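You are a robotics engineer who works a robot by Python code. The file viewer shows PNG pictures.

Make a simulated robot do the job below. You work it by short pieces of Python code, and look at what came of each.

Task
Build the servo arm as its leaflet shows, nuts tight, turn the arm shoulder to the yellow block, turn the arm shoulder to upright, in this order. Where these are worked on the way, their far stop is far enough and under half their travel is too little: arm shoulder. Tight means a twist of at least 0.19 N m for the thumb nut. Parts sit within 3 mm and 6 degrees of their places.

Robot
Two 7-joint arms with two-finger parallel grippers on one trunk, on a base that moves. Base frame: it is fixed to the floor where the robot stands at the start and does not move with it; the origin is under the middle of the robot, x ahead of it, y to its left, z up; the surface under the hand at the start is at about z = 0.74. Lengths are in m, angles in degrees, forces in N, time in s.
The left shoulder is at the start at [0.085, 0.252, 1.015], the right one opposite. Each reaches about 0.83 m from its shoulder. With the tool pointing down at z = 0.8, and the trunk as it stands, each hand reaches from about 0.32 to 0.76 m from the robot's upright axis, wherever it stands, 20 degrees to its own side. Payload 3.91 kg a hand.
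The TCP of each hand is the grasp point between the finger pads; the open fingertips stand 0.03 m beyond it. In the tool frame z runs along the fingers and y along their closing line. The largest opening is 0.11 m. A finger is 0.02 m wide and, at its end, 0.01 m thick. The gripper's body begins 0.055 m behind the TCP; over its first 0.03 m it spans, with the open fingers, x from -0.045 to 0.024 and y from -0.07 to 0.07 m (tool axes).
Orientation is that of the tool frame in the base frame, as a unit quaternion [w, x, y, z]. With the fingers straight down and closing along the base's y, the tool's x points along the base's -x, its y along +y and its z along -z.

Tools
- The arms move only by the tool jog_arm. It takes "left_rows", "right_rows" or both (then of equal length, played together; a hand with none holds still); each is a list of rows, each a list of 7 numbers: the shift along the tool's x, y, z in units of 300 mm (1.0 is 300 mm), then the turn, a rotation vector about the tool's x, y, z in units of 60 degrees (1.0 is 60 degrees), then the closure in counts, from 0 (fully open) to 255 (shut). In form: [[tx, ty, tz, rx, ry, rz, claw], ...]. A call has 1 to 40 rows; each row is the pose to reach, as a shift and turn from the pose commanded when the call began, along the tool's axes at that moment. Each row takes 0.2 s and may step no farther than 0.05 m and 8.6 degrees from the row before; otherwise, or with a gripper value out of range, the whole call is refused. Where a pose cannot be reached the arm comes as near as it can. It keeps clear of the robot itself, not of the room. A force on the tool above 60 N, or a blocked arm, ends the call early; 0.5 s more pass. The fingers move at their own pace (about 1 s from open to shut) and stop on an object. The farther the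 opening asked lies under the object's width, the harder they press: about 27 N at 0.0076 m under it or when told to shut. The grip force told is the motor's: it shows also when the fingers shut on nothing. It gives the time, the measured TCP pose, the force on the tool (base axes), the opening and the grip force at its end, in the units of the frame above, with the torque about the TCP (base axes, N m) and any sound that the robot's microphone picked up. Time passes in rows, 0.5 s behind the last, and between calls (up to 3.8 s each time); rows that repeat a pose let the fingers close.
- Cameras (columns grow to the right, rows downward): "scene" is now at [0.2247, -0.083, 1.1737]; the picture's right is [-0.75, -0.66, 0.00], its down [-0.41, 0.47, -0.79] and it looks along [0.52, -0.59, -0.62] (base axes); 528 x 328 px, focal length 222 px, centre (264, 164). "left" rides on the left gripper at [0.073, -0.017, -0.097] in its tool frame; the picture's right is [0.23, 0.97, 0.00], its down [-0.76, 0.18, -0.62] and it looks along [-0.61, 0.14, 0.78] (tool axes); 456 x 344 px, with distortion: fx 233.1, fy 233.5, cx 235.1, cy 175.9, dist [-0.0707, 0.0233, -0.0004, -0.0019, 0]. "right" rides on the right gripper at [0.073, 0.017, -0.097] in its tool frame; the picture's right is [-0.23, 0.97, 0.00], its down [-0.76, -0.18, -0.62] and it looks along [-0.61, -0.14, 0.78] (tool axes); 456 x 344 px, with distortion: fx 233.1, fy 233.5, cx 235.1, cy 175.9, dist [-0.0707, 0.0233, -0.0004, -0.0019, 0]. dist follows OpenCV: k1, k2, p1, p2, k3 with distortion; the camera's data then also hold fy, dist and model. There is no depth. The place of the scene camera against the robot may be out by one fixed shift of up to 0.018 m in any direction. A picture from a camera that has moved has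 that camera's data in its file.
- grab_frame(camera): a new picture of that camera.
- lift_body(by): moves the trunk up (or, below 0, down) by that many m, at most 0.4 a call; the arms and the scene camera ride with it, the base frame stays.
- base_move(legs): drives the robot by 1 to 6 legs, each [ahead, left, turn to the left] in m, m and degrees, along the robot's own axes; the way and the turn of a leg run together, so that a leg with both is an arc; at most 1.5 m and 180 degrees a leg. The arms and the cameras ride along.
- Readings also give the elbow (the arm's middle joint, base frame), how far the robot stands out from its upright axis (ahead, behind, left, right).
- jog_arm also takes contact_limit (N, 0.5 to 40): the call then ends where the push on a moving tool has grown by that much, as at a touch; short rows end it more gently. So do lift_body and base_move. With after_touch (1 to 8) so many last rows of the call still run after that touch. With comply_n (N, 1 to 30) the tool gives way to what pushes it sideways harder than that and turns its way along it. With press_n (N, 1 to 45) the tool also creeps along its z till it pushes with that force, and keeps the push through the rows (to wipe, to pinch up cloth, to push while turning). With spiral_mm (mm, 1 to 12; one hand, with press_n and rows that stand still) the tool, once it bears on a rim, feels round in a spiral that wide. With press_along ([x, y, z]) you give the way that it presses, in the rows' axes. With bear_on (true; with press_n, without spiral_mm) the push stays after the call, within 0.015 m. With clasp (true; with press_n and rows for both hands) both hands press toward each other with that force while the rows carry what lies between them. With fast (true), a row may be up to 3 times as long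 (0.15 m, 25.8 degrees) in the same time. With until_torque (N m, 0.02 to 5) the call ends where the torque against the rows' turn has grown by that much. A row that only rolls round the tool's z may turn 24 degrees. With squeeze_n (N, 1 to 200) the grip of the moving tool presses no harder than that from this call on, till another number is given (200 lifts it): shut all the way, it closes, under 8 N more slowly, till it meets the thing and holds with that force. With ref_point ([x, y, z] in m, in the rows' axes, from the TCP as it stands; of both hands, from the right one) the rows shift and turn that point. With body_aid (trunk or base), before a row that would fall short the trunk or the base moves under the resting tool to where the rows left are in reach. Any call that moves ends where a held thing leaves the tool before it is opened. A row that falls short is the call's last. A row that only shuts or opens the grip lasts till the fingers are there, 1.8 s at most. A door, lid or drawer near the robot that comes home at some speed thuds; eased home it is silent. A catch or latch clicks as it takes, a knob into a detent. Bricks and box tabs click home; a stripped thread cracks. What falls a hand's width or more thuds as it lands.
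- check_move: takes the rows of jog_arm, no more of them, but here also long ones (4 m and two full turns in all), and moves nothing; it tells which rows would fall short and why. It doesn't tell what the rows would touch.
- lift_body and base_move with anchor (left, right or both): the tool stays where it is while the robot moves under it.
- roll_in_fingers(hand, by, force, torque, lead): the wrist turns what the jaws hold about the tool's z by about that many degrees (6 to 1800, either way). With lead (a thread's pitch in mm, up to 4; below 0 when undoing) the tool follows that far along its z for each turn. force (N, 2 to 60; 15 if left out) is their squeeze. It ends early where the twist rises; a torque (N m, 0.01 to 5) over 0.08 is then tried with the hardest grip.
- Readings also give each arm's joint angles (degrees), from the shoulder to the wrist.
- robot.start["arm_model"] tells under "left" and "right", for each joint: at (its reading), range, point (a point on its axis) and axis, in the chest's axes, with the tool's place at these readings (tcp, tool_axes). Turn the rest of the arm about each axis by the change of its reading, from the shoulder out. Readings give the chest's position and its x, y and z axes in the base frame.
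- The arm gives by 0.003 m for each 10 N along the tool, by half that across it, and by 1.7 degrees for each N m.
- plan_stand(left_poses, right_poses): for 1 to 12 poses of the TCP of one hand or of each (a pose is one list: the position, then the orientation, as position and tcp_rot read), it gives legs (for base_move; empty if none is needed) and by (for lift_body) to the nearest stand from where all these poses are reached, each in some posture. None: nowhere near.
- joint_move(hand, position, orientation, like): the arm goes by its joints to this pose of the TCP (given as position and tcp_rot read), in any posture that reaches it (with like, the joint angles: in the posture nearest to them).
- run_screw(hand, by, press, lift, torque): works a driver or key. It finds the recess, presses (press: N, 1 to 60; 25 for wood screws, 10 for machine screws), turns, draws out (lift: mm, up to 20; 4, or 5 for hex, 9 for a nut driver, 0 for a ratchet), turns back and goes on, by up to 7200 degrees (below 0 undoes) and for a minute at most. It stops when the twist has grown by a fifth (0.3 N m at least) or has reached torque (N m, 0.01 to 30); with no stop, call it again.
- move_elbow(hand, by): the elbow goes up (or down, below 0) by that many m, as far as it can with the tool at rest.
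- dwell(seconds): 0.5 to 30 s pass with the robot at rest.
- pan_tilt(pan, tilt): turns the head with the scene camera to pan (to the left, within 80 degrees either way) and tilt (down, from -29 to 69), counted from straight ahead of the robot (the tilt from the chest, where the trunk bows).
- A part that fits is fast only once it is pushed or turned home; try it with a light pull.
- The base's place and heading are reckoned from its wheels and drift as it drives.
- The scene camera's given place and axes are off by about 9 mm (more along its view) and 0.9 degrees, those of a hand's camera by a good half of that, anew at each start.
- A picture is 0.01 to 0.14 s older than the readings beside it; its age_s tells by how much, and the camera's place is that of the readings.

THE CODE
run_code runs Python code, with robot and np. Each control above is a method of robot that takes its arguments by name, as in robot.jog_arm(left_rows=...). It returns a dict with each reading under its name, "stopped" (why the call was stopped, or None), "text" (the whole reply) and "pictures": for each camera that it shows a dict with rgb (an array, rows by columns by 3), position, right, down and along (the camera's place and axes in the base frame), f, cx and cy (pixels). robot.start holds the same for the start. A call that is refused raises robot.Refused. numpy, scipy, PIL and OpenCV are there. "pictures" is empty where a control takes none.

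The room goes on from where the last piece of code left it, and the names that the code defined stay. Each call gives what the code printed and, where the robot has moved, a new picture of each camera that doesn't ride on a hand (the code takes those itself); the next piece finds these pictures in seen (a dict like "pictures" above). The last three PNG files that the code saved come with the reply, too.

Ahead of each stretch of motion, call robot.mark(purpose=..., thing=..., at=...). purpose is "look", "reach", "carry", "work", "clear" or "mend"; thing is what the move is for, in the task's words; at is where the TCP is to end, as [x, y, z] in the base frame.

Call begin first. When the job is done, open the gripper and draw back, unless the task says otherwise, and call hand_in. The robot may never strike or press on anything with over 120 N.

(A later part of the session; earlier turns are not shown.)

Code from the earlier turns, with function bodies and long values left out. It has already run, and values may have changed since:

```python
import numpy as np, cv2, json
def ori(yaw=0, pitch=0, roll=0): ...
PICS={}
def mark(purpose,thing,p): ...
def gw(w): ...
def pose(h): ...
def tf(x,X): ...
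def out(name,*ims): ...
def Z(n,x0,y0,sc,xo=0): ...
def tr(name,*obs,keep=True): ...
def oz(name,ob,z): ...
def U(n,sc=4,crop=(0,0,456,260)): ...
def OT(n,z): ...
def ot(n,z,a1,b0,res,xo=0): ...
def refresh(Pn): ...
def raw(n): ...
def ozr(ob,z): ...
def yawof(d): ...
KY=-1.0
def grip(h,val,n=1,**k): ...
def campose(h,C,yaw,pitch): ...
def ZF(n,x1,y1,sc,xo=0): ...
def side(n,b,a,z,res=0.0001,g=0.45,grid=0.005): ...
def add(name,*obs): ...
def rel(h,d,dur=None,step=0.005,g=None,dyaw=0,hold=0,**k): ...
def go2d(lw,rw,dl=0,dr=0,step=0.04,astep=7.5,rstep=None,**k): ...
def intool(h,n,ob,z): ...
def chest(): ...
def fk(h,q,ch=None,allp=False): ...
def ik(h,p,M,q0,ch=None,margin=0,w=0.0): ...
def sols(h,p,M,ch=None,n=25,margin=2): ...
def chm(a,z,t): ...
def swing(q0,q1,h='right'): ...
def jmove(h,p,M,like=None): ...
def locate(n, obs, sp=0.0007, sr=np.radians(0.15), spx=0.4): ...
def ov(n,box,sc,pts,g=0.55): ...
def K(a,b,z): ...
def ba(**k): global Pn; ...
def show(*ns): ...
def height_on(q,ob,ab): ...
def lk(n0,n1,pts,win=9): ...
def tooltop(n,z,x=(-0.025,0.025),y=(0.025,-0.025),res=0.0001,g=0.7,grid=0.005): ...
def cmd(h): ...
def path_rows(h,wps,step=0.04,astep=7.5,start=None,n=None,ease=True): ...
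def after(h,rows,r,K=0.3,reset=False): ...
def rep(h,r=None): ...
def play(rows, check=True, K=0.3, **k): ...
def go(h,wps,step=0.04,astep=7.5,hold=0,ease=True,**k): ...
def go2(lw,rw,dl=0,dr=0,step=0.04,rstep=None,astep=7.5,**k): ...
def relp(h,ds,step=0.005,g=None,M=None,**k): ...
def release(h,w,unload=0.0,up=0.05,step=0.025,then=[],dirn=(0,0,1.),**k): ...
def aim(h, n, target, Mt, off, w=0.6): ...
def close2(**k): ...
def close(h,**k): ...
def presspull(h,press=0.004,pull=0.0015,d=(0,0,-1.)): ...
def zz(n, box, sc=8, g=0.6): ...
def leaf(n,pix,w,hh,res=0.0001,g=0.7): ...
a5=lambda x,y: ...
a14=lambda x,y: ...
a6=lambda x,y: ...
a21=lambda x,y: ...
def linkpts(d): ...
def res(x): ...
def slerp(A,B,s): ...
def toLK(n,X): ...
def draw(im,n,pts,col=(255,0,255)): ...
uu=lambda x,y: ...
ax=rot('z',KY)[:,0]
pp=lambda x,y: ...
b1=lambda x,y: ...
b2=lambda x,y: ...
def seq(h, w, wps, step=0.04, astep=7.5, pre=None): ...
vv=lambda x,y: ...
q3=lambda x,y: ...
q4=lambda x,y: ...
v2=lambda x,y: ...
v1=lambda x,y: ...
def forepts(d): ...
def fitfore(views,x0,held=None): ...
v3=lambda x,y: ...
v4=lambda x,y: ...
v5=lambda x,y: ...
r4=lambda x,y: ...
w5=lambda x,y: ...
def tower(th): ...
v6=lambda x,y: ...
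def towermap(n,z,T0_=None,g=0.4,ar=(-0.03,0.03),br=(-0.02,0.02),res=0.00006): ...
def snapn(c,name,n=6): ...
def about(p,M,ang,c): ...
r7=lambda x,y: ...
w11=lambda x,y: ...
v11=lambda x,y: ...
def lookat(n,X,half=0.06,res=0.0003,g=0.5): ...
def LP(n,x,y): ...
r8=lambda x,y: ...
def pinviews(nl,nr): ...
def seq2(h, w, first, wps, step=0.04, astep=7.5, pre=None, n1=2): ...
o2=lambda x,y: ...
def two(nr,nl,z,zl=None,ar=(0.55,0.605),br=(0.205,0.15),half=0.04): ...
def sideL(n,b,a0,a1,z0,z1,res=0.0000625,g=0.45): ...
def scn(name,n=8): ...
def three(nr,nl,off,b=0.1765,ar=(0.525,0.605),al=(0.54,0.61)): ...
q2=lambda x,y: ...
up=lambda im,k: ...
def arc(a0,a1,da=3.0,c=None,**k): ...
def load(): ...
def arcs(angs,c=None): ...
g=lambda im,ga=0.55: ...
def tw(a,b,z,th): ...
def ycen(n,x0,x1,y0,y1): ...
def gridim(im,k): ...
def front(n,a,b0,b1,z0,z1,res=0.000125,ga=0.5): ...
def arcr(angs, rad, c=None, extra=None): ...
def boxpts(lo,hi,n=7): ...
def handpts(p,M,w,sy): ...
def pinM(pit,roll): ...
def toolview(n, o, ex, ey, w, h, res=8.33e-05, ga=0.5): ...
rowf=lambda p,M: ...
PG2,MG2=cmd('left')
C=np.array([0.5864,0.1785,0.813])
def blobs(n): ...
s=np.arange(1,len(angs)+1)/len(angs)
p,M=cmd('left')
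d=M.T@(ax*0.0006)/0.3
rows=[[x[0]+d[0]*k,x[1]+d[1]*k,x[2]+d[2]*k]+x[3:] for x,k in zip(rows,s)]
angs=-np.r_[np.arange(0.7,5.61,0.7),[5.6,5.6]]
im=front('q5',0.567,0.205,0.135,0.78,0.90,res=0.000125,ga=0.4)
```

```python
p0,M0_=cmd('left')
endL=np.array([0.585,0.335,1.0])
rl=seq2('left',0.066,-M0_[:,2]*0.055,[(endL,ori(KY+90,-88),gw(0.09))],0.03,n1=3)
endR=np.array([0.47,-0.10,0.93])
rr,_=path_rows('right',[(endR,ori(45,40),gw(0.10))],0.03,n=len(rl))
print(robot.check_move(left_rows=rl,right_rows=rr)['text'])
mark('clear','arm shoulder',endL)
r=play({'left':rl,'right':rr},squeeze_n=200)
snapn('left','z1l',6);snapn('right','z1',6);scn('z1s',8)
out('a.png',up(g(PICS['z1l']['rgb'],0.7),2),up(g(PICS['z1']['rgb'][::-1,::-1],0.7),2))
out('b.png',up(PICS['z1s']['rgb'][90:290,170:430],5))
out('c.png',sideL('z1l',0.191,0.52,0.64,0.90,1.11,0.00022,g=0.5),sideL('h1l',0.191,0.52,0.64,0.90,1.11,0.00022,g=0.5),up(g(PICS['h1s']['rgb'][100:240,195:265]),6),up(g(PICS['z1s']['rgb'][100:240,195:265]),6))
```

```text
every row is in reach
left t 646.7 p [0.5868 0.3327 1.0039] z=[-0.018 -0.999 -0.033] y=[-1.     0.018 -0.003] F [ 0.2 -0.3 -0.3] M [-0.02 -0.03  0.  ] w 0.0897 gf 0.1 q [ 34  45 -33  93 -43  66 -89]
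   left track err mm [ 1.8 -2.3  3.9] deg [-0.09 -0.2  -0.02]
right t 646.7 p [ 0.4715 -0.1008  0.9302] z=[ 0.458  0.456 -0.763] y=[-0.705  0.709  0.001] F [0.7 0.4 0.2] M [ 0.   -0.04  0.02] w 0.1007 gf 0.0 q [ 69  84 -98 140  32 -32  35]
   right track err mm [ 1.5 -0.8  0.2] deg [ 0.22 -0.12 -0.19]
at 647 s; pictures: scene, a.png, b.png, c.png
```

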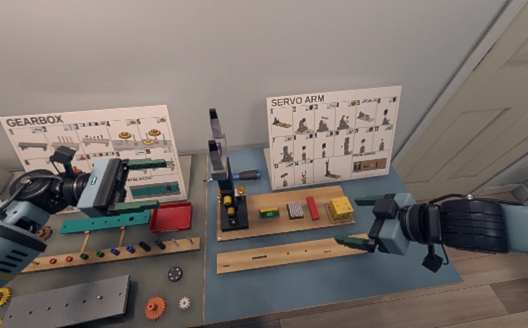

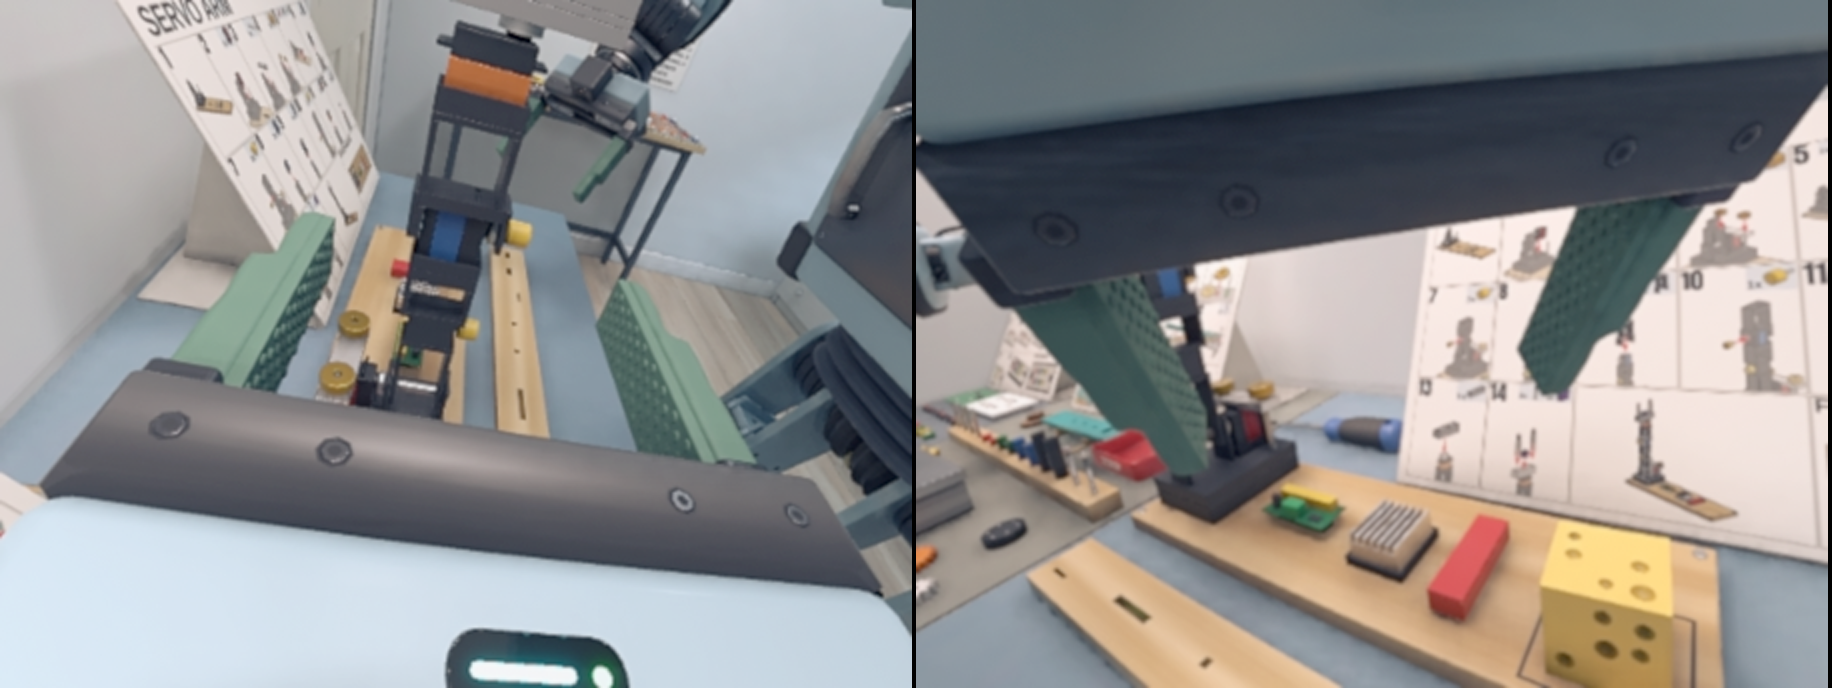

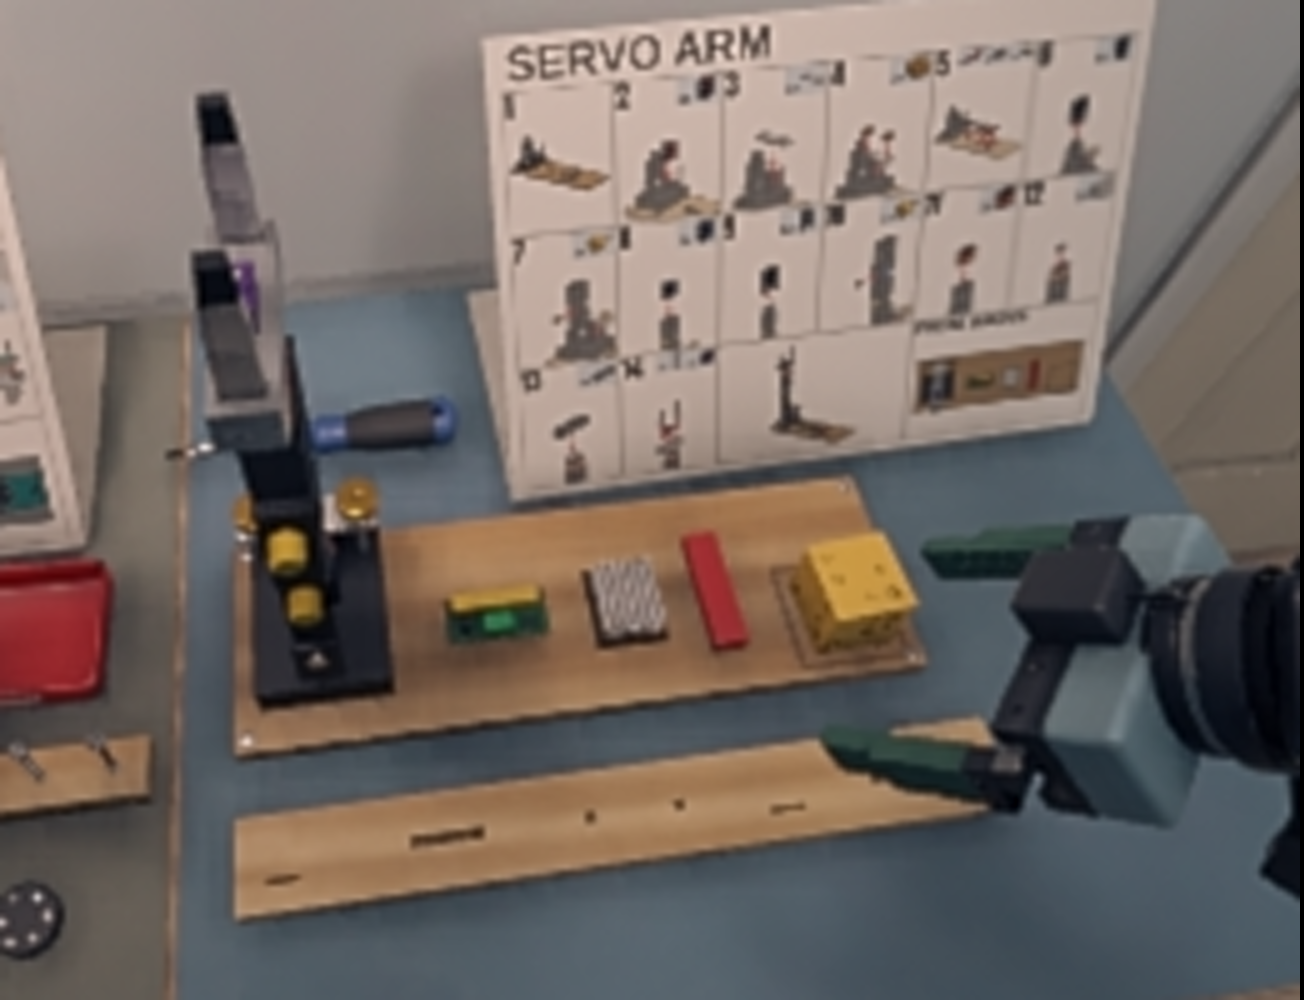

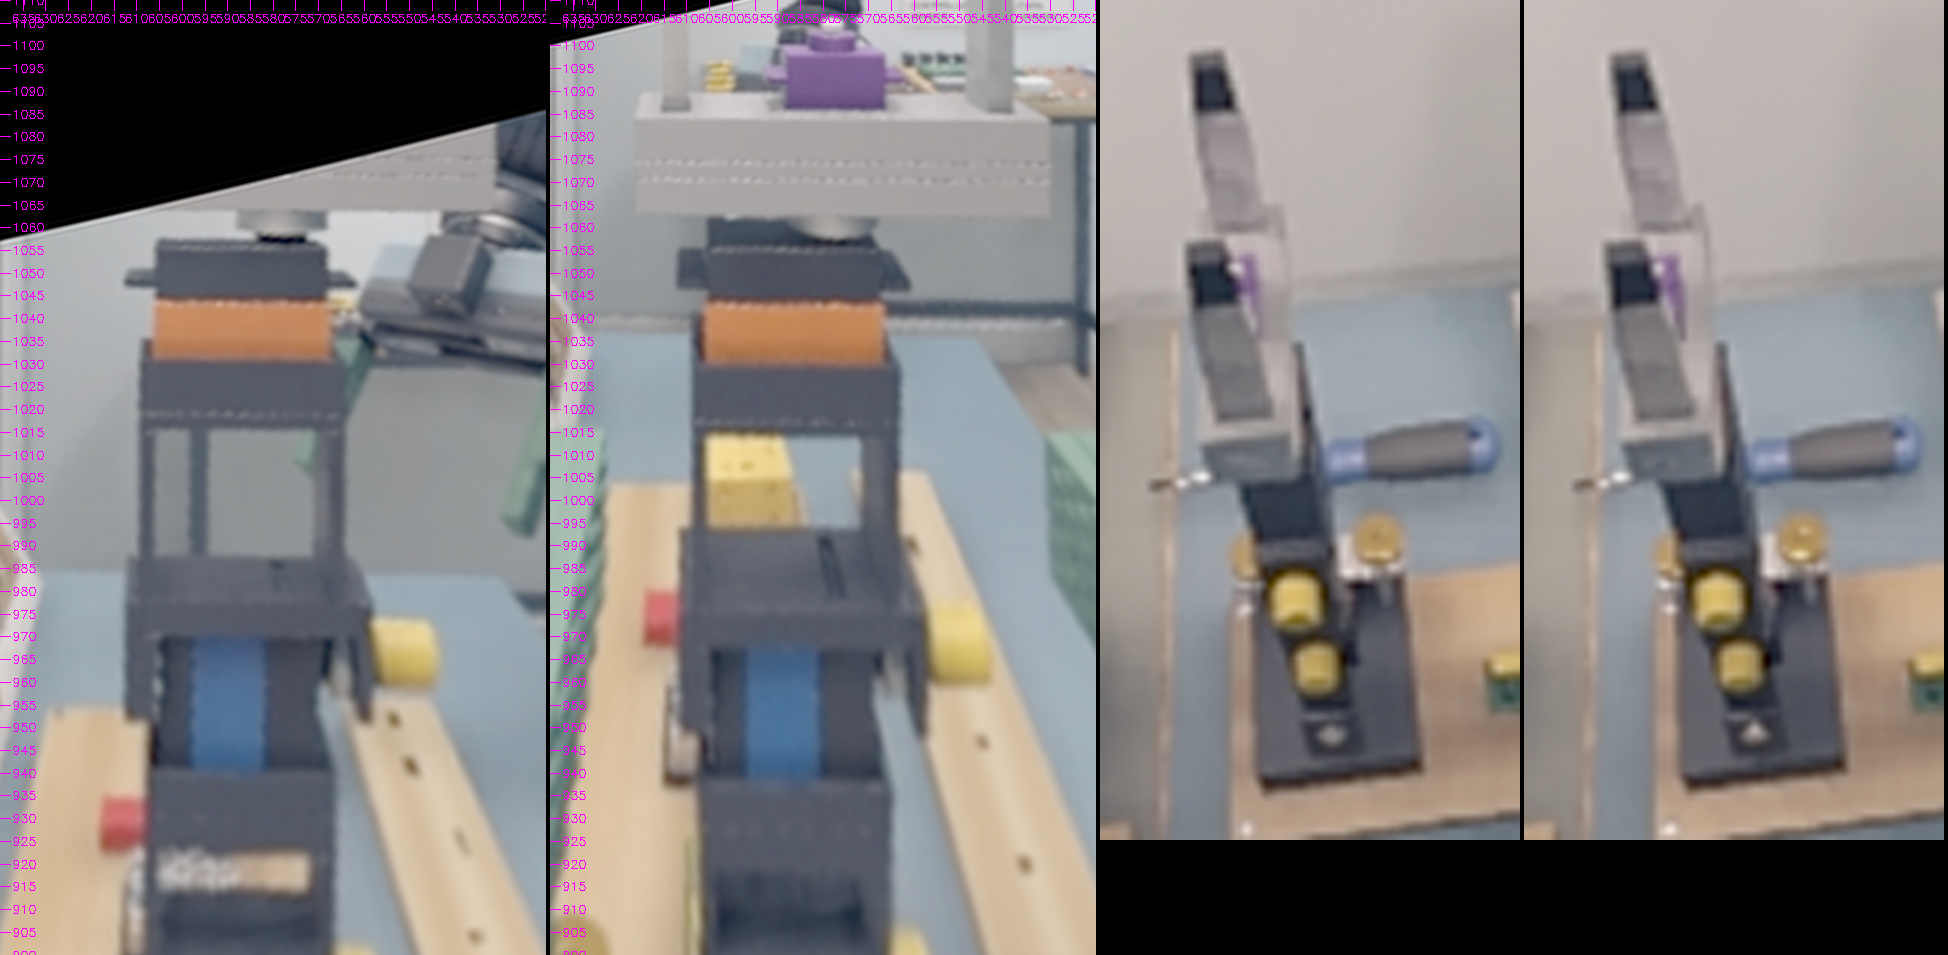

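Request:
hand_in()

```text
Handed in.
```

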